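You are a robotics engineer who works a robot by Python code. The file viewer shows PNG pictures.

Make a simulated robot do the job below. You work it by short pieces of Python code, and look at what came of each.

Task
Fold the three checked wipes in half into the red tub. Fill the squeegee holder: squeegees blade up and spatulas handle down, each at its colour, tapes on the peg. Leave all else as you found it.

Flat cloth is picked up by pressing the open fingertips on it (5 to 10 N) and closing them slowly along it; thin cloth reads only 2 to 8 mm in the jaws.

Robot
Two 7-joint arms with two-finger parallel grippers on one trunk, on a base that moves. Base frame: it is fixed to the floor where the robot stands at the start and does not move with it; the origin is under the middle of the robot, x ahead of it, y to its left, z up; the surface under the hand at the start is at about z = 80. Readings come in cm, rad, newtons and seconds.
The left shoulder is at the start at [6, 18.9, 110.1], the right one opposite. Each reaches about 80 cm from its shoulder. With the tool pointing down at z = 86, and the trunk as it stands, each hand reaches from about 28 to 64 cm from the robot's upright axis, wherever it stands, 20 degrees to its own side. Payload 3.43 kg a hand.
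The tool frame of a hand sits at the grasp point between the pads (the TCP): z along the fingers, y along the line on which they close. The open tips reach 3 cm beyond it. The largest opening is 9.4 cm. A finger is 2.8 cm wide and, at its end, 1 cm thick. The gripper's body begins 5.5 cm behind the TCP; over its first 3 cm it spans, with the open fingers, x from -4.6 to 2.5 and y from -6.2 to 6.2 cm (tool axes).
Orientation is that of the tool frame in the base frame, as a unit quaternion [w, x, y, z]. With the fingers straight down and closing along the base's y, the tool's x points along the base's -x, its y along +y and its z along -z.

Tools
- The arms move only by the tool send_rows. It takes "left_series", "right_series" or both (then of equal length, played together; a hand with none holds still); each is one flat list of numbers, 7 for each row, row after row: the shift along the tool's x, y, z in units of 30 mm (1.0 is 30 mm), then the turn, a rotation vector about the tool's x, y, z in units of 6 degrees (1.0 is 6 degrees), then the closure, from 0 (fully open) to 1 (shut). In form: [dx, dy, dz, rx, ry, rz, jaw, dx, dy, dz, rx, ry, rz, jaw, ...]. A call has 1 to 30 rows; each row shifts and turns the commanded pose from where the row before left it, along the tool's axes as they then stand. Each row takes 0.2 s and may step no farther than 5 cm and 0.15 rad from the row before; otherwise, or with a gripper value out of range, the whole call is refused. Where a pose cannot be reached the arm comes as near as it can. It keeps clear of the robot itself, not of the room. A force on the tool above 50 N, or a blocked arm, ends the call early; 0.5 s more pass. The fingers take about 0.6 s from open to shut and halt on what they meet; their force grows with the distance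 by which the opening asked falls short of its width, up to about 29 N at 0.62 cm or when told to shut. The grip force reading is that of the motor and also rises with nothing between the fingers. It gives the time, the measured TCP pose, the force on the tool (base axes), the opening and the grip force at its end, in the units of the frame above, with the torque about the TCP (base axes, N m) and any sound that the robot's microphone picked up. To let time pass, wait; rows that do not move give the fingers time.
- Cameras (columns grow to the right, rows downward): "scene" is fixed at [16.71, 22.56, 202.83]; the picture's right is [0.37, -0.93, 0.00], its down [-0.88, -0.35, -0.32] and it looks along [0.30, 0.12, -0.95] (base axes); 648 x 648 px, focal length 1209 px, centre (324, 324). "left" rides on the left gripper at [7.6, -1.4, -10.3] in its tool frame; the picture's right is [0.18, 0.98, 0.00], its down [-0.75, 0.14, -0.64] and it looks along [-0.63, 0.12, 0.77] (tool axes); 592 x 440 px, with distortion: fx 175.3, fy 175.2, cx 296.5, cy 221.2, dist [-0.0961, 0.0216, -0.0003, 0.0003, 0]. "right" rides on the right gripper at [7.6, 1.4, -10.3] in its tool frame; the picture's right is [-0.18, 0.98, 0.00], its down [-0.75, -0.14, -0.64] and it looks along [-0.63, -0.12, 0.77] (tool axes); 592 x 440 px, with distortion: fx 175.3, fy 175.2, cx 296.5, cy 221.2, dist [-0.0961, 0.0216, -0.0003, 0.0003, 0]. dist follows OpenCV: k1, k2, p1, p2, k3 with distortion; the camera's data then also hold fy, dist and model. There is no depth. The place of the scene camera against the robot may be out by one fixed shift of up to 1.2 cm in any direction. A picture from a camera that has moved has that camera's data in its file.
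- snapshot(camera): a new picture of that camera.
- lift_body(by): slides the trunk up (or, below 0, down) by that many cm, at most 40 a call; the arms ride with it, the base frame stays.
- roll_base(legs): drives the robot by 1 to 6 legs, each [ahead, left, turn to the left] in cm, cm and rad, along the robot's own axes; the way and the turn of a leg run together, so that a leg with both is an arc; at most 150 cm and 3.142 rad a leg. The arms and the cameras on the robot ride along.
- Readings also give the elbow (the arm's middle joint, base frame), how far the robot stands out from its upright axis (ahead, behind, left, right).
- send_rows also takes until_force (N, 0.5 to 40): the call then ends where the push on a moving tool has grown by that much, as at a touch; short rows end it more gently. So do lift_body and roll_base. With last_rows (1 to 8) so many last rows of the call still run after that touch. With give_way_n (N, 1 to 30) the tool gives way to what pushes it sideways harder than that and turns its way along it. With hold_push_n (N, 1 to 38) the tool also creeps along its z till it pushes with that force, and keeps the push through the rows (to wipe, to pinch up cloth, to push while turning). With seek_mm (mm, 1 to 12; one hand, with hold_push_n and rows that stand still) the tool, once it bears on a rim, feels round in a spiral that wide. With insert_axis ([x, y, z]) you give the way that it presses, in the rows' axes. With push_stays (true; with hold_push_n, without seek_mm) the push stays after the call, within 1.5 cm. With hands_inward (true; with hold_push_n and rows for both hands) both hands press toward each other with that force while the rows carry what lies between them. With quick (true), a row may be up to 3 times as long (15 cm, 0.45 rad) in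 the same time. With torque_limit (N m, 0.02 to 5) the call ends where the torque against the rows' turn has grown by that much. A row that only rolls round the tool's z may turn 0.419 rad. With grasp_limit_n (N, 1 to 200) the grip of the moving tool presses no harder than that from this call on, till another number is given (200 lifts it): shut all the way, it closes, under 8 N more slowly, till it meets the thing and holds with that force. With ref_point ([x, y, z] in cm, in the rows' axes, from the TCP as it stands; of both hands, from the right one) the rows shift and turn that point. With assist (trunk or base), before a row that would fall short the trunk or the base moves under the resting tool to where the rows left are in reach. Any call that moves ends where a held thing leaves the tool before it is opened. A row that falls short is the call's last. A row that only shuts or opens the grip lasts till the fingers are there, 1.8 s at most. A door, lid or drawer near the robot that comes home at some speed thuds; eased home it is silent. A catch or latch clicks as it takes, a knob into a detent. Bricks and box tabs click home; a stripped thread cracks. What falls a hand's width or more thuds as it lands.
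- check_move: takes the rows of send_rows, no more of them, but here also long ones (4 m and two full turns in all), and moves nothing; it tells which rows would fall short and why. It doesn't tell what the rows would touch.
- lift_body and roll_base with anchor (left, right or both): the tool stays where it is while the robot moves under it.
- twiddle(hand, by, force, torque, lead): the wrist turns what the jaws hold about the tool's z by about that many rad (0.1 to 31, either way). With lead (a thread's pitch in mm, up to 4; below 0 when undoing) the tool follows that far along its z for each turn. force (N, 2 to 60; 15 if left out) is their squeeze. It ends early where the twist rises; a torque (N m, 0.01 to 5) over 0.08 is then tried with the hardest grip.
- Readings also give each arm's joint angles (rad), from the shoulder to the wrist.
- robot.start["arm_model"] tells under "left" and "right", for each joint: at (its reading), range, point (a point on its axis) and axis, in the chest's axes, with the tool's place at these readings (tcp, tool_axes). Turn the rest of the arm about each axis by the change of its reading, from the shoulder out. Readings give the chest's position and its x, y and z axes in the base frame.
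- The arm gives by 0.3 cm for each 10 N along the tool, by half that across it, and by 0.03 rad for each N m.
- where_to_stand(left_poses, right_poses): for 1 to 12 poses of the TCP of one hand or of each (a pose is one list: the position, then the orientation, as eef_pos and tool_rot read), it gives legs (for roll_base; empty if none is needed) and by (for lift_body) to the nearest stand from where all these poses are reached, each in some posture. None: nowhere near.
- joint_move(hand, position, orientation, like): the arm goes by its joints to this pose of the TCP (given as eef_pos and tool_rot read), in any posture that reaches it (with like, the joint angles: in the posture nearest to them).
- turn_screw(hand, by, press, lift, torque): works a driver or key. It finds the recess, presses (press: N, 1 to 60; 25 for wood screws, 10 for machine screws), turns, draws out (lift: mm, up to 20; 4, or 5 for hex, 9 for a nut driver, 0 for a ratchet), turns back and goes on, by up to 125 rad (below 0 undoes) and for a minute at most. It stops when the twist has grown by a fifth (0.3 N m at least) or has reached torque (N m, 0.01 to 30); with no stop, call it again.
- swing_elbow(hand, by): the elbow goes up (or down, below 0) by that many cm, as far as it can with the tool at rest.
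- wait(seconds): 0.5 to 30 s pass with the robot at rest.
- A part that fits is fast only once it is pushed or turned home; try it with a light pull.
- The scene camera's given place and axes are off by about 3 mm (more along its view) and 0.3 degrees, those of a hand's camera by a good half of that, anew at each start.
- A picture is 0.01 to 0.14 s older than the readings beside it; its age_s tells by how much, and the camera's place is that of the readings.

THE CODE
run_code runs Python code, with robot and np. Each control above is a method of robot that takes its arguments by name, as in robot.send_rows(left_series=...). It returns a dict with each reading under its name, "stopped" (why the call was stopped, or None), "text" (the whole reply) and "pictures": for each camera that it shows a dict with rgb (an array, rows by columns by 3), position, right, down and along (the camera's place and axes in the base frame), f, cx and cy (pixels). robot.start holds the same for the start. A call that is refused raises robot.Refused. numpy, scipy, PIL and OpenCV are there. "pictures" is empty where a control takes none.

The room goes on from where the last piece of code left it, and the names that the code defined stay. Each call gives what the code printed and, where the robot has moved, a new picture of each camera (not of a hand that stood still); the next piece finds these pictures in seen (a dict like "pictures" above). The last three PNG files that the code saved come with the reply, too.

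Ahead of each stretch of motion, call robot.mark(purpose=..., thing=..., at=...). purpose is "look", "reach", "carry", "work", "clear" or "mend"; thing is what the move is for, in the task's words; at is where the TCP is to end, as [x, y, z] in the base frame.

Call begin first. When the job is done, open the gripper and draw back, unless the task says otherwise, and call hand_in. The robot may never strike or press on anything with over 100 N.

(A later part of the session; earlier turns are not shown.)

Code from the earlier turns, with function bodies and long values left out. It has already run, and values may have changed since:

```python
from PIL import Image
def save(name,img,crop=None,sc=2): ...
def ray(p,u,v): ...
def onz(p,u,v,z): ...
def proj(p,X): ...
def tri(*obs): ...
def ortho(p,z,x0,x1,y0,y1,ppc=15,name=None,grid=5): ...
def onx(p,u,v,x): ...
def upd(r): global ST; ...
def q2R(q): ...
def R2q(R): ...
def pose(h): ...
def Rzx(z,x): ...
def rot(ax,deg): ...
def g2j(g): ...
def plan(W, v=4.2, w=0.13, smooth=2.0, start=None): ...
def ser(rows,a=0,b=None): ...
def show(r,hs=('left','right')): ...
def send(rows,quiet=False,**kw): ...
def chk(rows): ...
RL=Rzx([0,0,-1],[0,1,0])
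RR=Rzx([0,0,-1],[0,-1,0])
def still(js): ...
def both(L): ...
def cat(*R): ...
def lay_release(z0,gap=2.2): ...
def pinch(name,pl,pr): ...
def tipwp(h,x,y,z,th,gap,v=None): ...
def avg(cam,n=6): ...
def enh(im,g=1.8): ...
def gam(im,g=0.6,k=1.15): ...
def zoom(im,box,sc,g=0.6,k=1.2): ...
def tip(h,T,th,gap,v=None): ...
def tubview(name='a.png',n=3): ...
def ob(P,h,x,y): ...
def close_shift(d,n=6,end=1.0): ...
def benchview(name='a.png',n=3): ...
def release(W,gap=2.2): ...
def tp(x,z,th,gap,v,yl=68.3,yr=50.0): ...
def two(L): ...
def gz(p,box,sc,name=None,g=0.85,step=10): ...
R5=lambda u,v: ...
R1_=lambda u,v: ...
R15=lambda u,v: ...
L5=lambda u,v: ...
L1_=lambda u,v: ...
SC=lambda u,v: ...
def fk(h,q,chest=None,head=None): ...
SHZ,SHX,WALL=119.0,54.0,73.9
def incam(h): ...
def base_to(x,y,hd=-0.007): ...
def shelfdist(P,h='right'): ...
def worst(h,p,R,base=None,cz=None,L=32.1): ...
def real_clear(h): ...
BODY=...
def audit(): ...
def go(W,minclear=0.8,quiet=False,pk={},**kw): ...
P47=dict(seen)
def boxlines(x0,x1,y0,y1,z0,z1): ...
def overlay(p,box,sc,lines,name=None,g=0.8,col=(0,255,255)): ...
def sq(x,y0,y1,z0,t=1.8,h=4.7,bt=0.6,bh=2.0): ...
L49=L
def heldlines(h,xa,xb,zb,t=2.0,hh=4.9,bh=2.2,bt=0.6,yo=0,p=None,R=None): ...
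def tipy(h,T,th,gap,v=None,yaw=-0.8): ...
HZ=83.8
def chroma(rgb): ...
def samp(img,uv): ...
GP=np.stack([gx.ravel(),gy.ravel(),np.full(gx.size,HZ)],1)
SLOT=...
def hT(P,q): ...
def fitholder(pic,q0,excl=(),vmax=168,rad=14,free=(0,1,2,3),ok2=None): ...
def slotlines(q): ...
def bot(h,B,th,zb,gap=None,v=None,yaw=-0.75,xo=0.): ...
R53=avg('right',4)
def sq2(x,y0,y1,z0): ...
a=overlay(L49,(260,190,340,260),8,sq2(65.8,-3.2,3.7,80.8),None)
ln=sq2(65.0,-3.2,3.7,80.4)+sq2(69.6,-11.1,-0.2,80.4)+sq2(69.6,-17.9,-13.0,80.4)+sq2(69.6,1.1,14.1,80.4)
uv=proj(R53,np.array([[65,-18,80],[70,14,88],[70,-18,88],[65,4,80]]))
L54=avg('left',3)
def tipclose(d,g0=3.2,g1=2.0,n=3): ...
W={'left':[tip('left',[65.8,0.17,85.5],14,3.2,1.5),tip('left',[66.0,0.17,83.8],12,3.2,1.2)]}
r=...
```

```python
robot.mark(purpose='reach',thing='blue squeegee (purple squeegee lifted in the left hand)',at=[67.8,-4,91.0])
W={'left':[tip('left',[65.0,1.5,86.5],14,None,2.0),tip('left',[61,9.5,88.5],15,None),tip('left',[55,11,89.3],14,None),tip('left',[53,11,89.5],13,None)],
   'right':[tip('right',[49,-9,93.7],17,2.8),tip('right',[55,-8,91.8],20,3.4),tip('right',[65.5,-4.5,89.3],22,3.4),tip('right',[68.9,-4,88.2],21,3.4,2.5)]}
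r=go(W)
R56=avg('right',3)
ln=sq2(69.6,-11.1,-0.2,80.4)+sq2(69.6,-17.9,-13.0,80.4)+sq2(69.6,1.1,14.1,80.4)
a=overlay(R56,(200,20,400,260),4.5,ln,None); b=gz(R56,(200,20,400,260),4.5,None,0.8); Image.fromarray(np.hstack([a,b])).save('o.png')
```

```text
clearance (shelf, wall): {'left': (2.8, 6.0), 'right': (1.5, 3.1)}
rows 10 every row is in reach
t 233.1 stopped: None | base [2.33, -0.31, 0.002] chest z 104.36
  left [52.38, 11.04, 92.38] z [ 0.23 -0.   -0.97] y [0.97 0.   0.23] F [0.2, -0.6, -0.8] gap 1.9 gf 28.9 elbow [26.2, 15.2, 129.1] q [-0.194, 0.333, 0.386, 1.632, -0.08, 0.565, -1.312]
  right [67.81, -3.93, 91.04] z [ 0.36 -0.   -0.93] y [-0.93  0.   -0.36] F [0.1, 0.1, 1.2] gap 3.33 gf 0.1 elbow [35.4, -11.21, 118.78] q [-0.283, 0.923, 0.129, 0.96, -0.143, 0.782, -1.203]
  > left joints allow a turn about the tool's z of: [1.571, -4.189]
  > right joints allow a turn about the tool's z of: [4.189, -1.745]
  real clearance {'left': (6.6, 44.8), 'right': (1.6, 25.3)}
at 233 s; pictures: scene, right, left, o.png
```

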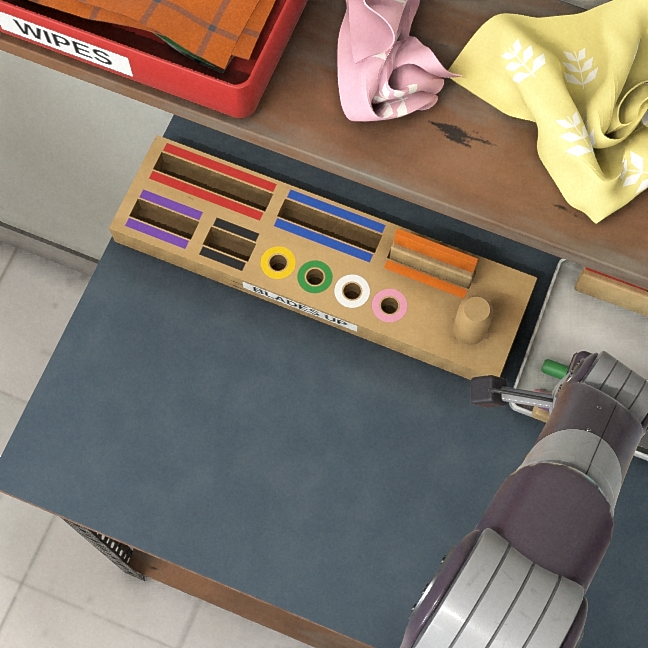

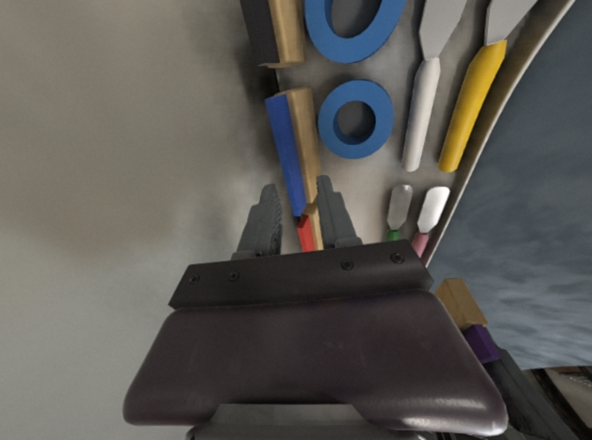

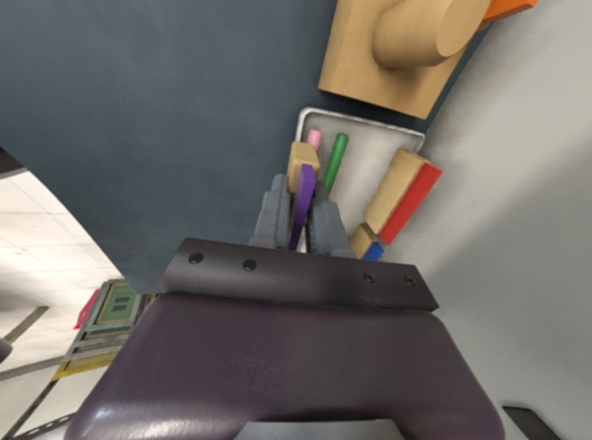

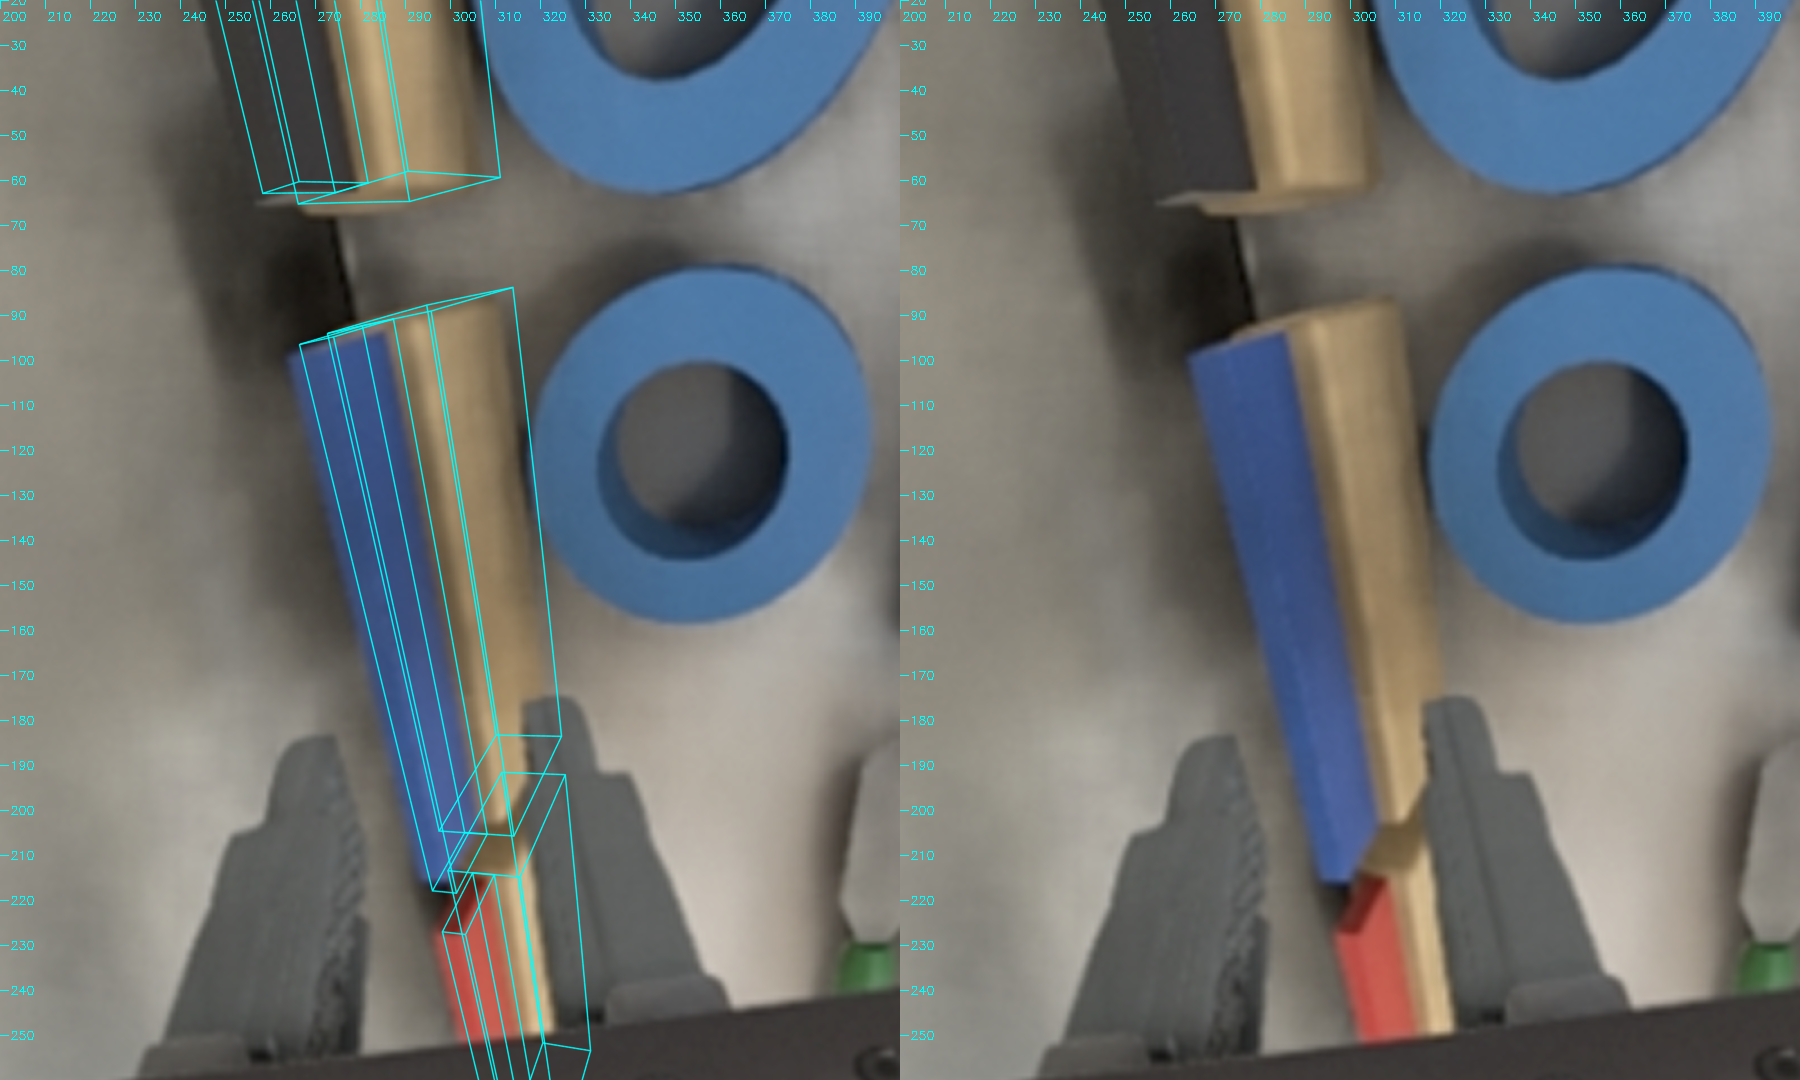

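```python
a=gz(R53,(130,95,230,225),7,None,0.8)
ln=sq2(69.85,-11.1,-0.25,80.25)+sq2(69.85,-17.85,-12.95,80.25)+sq2(69.85,1.15,14.1,80.25)
b=overlay(R53,(130,95,230,225),7,ln,None); c=overlay(R56,(240,45,330,227),5,ln,None)
Image.fromarray(np.hstack([a,b,c])).save('o.png')
```

```text
at 233 s; pictures: o.png
```

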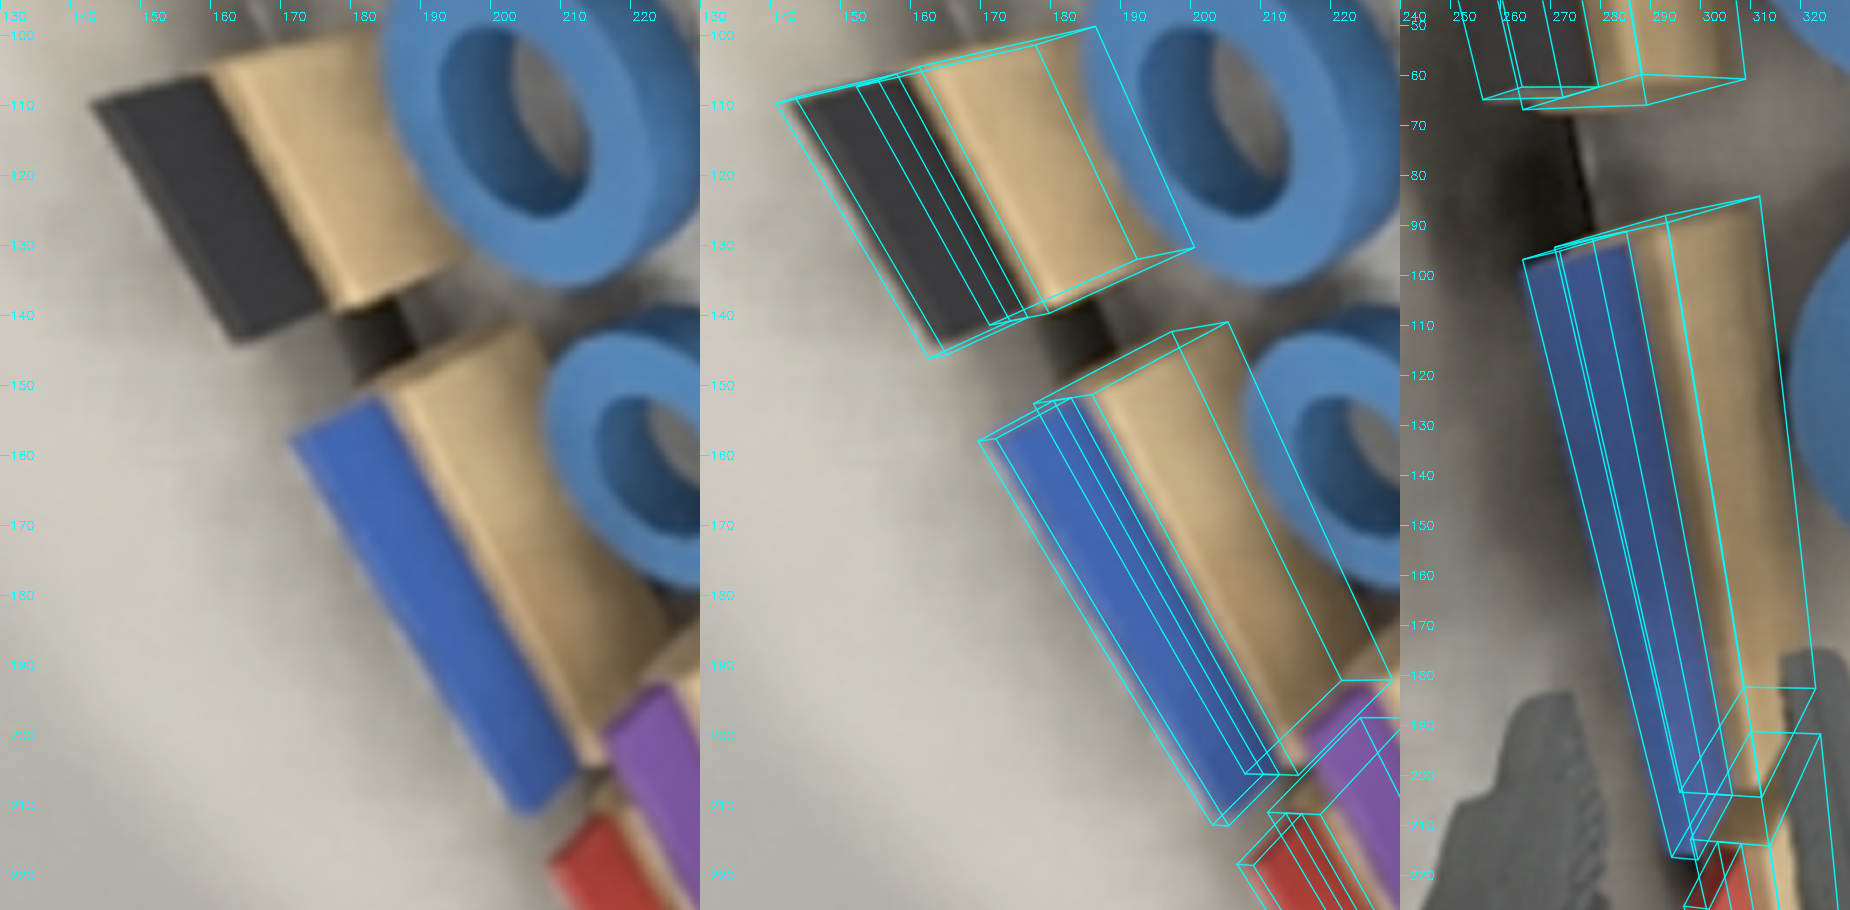

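```python
robot.mark(purpose='reach',thing='blue squeegee',at=[69.2,-3.95,86.1])
W={'right':[tip('right',[69.65,-3.95,86.3],19,None,1.5),tip('right',[70.0,-3.95,84.6],17.5,None,1.3),tip('right',[70.1,-3.95,83.25],17,None,1.2)]}
r=go(W,until_force=5)
if r and not r['stopped']:
    R57=avg('right',3)
    overlay(R57,(220,40,380,260),4.5,sq2(69.9,-11.1,-0.2,80.15),'o.png');
```

```text
clearance (shelf, wall): {'right': (1.7, 1.2)}
rows 6 every row is in reach
t 235.6 stopped: None | base [2.33, -0.31, 0.002] chest z 104.36
  right [69.23, -3.94, 86.12] z [ 0.3   0.   -0.95] y [-0.95  0.   -0.3 ] F [0.1, 0.3, 1.3] gap 3.33 gf 0.3 elbow [37.7, -10.89, 113.5] q [-0.269, 1.136, 0.07, 0.778, -0.103, 0.867, -1.244]
  > right joints allow a turn about the tool's z of: [4.189, -1.745]
  real clearance {'right': (5.0, 23.7)}
at 236 s; pictures: scene, right, o.png
```

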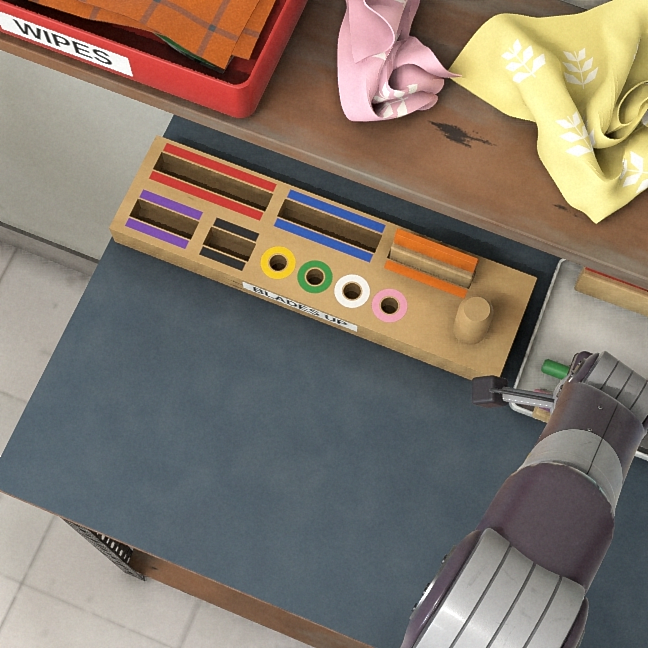

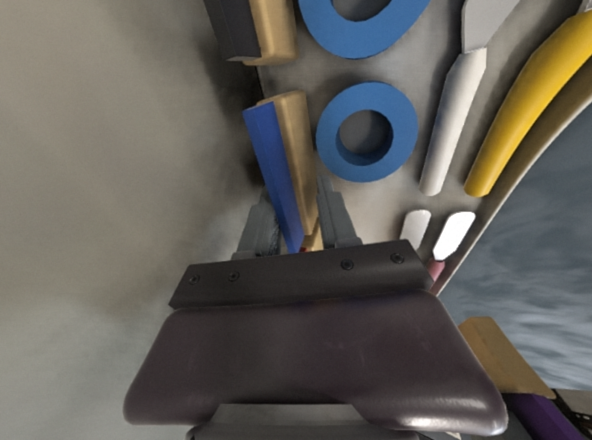

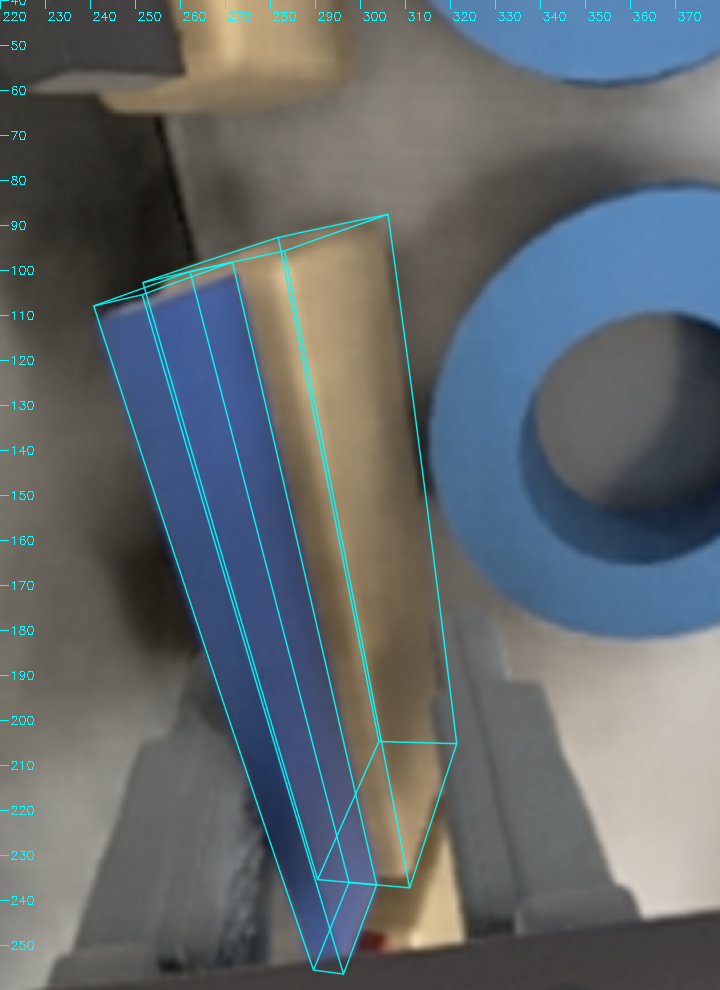

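```python
r=send(tipclose({'right':[-0.95,0,0.15]},g0=3.35))
R58=avg('right',3)
overlay(R58,(240,60,380,260),5,heldlines('right',-3.75,7.15,6.1),'o.png');
```

```text
t 237.0 stopped: None | base [2.33, -0.31, 0.002] chest z 104.36
  right [68.33, -3.97, 86.21] z [ 0.29  0.   -0.96] y [-0.96  0.   -0.29] F [-0.4, 0.1, 1.4] gap 1.92 gf 29.1 elbow [37.21, -10.99, 114.69] q [-0.272, 1.08, 0.101, 0.843, -0.106, 0.831, -1.236]
  > right joints allow a turn about the tool's z of: [4.189, -1.745]
at 237 s; pictures: scene, right, o.png
```

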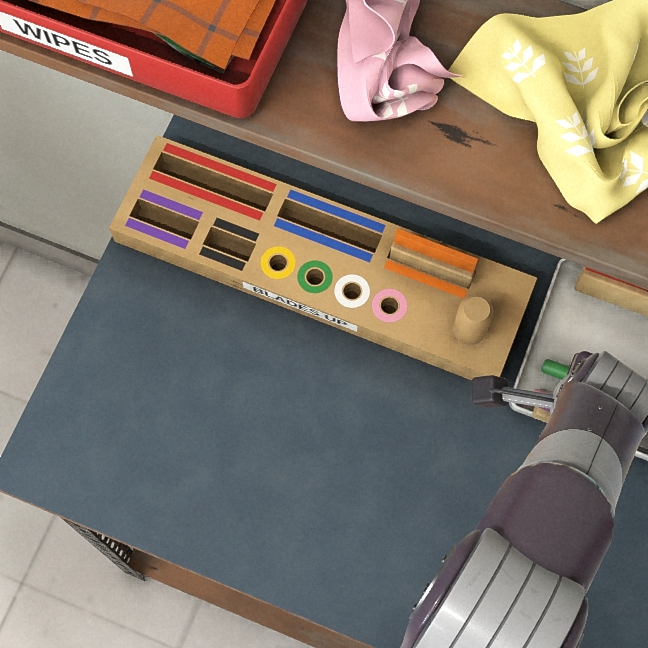

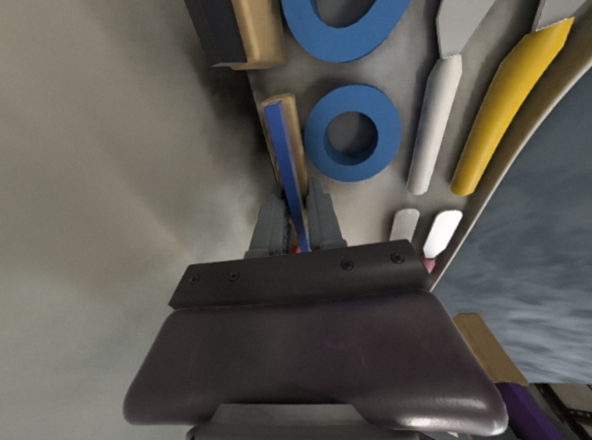

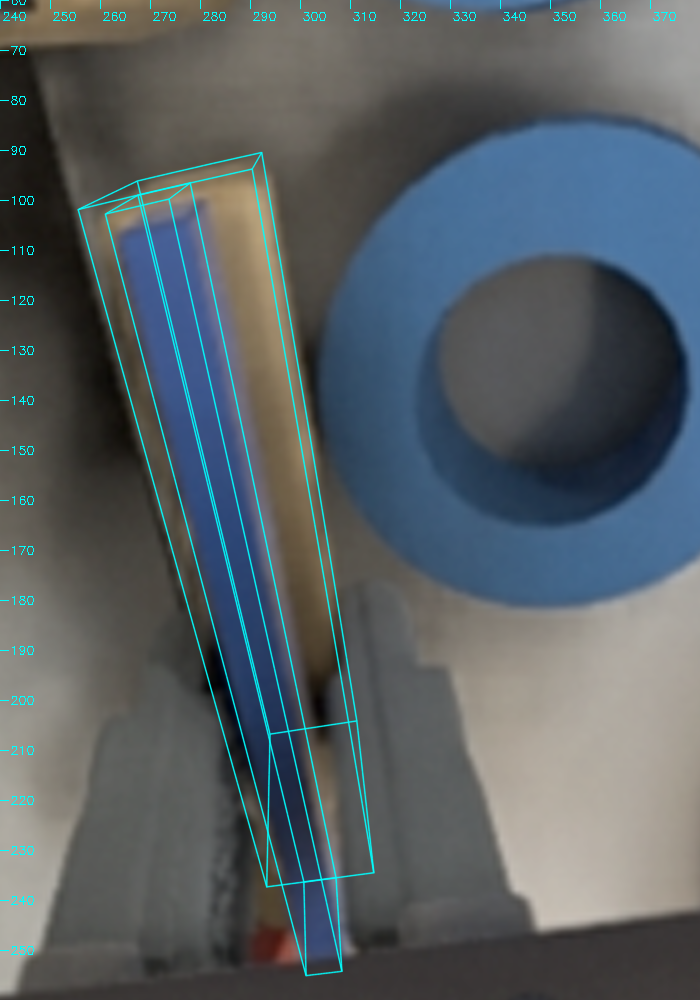

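```python
robot.mark(purpose='carry',thing='blue and purple squeegees',at=[52.5,42.6,92.3])
W={'right':[tip('right',[69.1,-4.0,86.3],18,None,1.6),tip('right',[67,-4.3,87.9],19,None,2.5),tip('right',[53.2,-7.6,89.3],14,None)],
   'left':[tip('left',[53,11,89.5],13,None),tip('left',[53,11,89.5],13,None),tip('left',[53.2,8.5,89.5],12,None)]}
r=go(W)
if r and not r['stopped']:
    r=base_to(2.2,50.0); show(r)
    L59=avg('left',3); R59=avg('right',3)
    Image.fromarray(np.hstack([gz(L59,(150,0,450,270),3),gz(R59,(150,0,450,270),3)])).save('o.png')
```

```text
clearance (shelf, wall): {'right': (1.9, 2.1), 'left': (6.1, 18.0)}
rows 9 every row is in reach
t 239.3 stopped: None | base [2.33, -0.31, 0.002] chest z 104.36
  right [52.4, -7.61, 92.17] z [ 0.24 -0.   -0.97] y [-0.97  0.   -0.24] F [0.0, 0.1, 0.0] gap 1.92 gf 28.6 elbow [26.41, -13.67, 128.71] q [-0.286, 0.36, 0.38, 1.607, -0.133, 0.56, -1.18]
  left [52.54, 8.51, 92.42] z [ 0.21 -0.   -0.98] y [0.98 0.   0.21] F [0.5, -0.5, -0.7] gap 1.9 gf 29.3 elbow [26.6, 14.03, 128.7] q [-0.251, 0.365, 0.372, 1.592, -0.089, 0.606, -1.251]
  > left joints allow a turn about the tool's z of: [1.745, -4.189]
  > right joints allow a turn about the tool's z of: [4.189, -1.745]
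  real clearance {'right': (6.2, 44.5), 'left': (6.2, 43.5)}
t 242.3 stopped: None | base [2.32, 50.56, -0.009] chest z 104.37
t 242.3 stopped: None | base [2.32, 50.56, -0.009] chest z 104.37
  left [52.68, 58.87, 92.4] z [ 0.21  0.   -0.98] y [ 0.98 -0.01  0.21] F [0.8, -0.2, -0.9] gap 1.9 gf 28.7 elbow [26.9, 64.79, 128.6] q [-0.253, 0.372, 0.37, 1.585, -0.096, 0.614, -1.244]
  right [52.37, 42.76, 92.15] z [ 0.24 -0.   -0.97] y [-0.97  0.01 -0.24] F [0.0, -0.1, 0.4] gap 1.92 gf 29.2 elbow [26.2, 37.1, 128.69] q [-0.284, 0.36, 0.38, 1.609, -0.133, 0.56, -1.182]
at 242 s; pictures: scene, right, left, o.png
```

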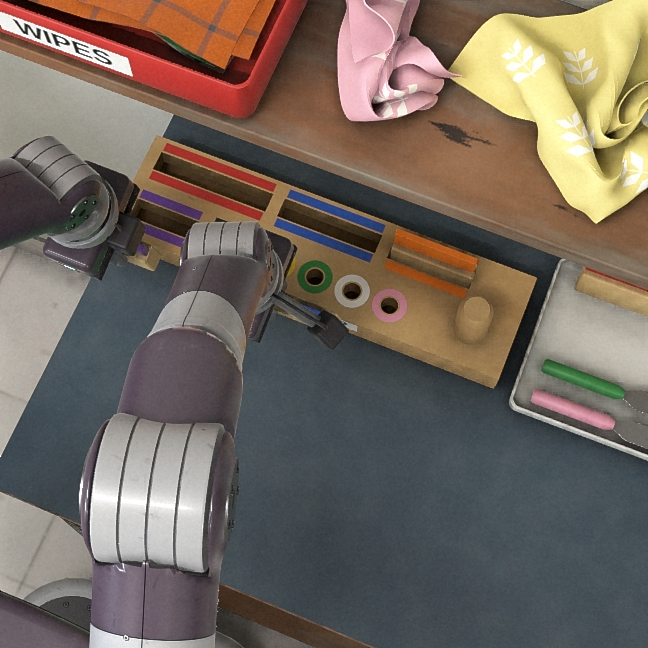

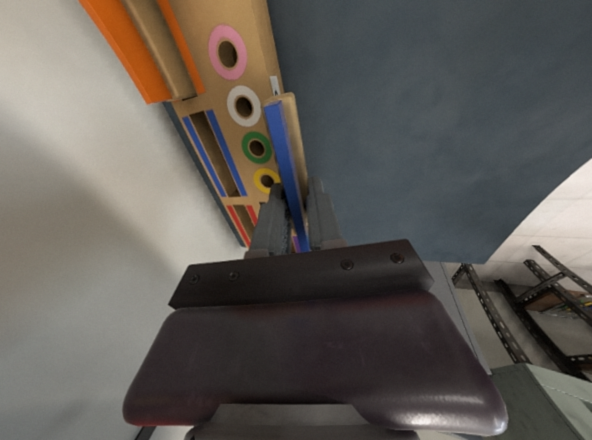

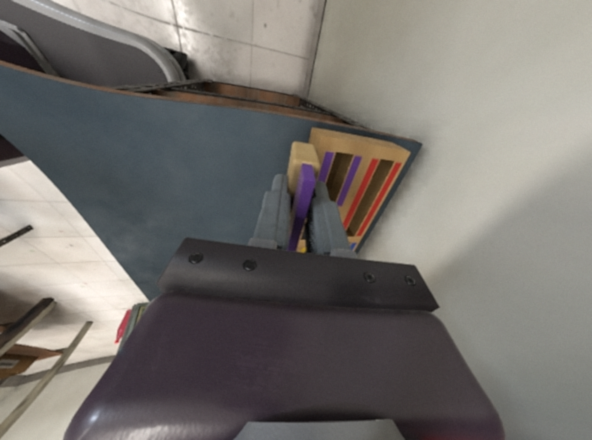

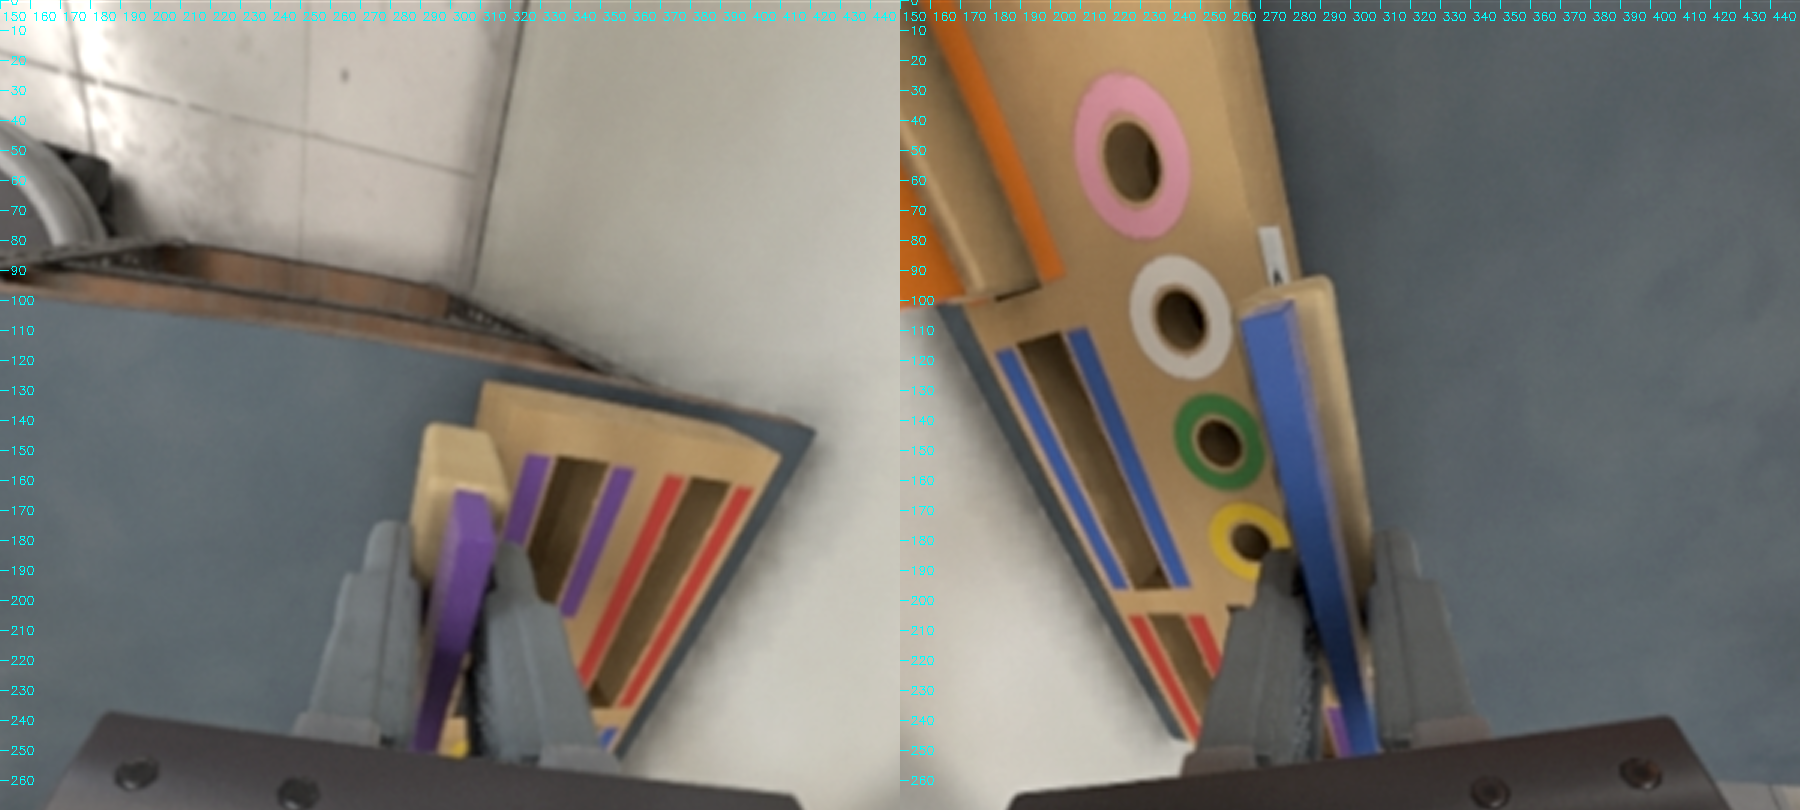

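```python
qL=fitholder(L59,[0.4,-0.1,0.6,0],excl=[(0,0,319,300),(0,178,331,300),(0,198,340,300),(0,215,346,300)],vmax=232,rad=19)
okR=~((GP[:,1]<34.6)&(GP[:,0]>63.3))
qR=fitholder(R59,[0.,0,0.,0],excl=[(262,88,400,300),(250,180,400,300)],vmax=225,rad=19,ok2=okR)
a=overlay(L59,(280,120,430,270),6,slotlines(qL)[:20],None); b=overlay(R59,(150,80,300,230),6,slotlines(qR),None)
Image.fromarray(np.hstack([a,b])).save('o.png')
print(hT([*SLOT['purple'][:2],HZ],qL),hT([*SLOT['blue'][:2],HZ],qR))
```

```text
holder fit [ 0.35 -0.29  0.71  0.09] ncc 0.984 n 4735
holder fit [-0.01  0.01 -0.26  0.15] ncc 0.988 n 10024
[[59.33 57.46 84.51]] [[64.84 40.97 83.54]]
at 242 s; pictures: o.png
```

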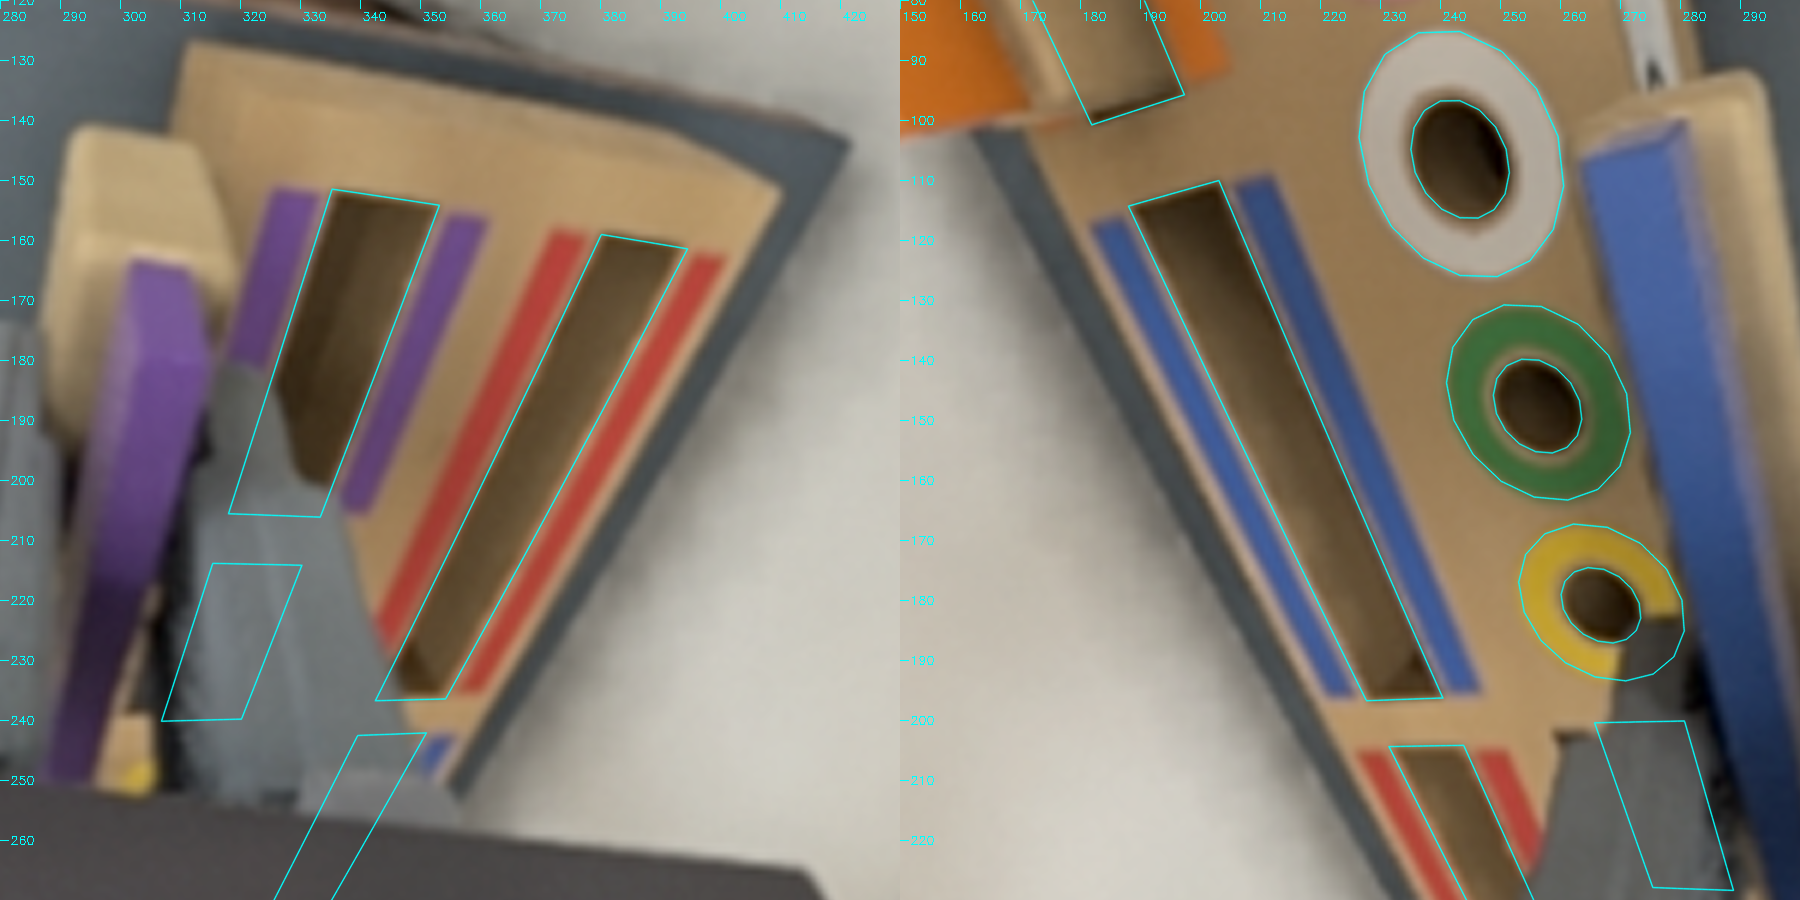

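```python
def bot2(h,B,th,off,gap=None,v=None,yaw=-0.7):
    R=rot('z',yaw)*rot('y',-th)*(RL if h=='left' else RR); w=(np.array(B,float)-R.apply(off),R,gap); return w+((v,) if v else ())
oP=[-0.12,-0.04,5.95]; oB=[1.6,0.15,6.05]
robot.mark(purpose='carry',thing='blue and purple squeegees',at=[63.4,42.6,90.4])
W={'left':[bot2('left',[57.5,57.7,86.2],11,oP,None,2.5),bot2('left',[59.33,57.46,85.4],10,oP,None,2.0)],
   'right':[bot2('right',[62,40.97,85.6],15,oB,None,3.5),bot2('right',[64.84,40.97,84.5],14,oB,None,2.0)]}
r=go(W)
L60=avg('left',3); R60=avg('right',3)
qL=fitholder(L60,qL,excl=[(286,138,322,300),(240,170,352,300)],vmax=225,rad=19)
qR=fitholder(R60,qR,excl=[(258,88,312,300),(240,172,350,300)],vmax=225,rad=19,ok2=okR)
a=overlay(L60,(250,110,400,260),6,slotlines(qL)[:20]+heldlines('left',oP[0]-3.5,oP[0]+3.5,oP[2],yo=oP[1])[:12],None); b=overlay(R60,(220,70,370,220),6,slotlines(qR)[:20]+heldlines('right',oB[0]-5.5,oB[0]+5.5,oB[2],yo=oB[1])[:12],None)
Image.fromarray(np.hstack([a,b])).save('o.png')
Image.fromarray(np.hstack([gz(L60,(250,110,400,260),6),gz(R60,(220,70,370,220),6)])).save('o2.png')
print(hT([*SLOT['purple'][:2],HZ],qL),hT([*SLOT['blue'][:2],HZ],qR))
for h,o in(('left',oP),('right',oB)):
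    p,R=pose(h); print(h,p+R.apply(o))
```

```text
clearance (shelf, wall): {'left': (2.8, 12.0), 'right': (1.5, 6.5)}
rows 6 every row is in reach
t 243.9 stopped: None | base [2.32, 50.58, -0.009] chest z 104.36
  left [58.29, 57.67, 91.29] z [ 0.18 -0.01 -0.98] y [ 0.98 -0.01  0.18] F [0.9, -0.2, -0.9] gap 1.9 gf 29.3 elbow [31.2, 63.81, 124.9] q [-0.244, 0.602, 0.281, 1.321, -0.061, 0.757, -1.285]
  right [63.51, 42.69, 90.45] z [ 0.24 -0.   -0.97] y [-0.97  0.01 -0.24] F [-0.2, -0.1, 0.0] gap 1.92 gf 29.4 elbow [33.8, 37.5, 121.48] q [-0.222, 0.78, 0.208, 1.126, -0.077, 0.787, -1.302]
  > left joints allow a turn about the tool's z of: [1.571, -4.189]
  > right joints allow a turn about the tool's z of: [4.189, -1.571]
  real clearance {'left': (3.0, 36.4), 'right': (1.6, 31.2)}
holder fit [ 0.29 -0.28  0.73 -0.02] ncc 0.994 n 2006
holder fit [-0.11  0.05 -0.11  0.04] ncc 0.995 n 6940
[[59.29 57.47 84.53]] [[64.74 41.   83.69]]
left [59.32 57.51 85.43]
right [64.81 41.07 84.54]
at 244 s; pictures: scene, right, left, o.png, o2.png
```

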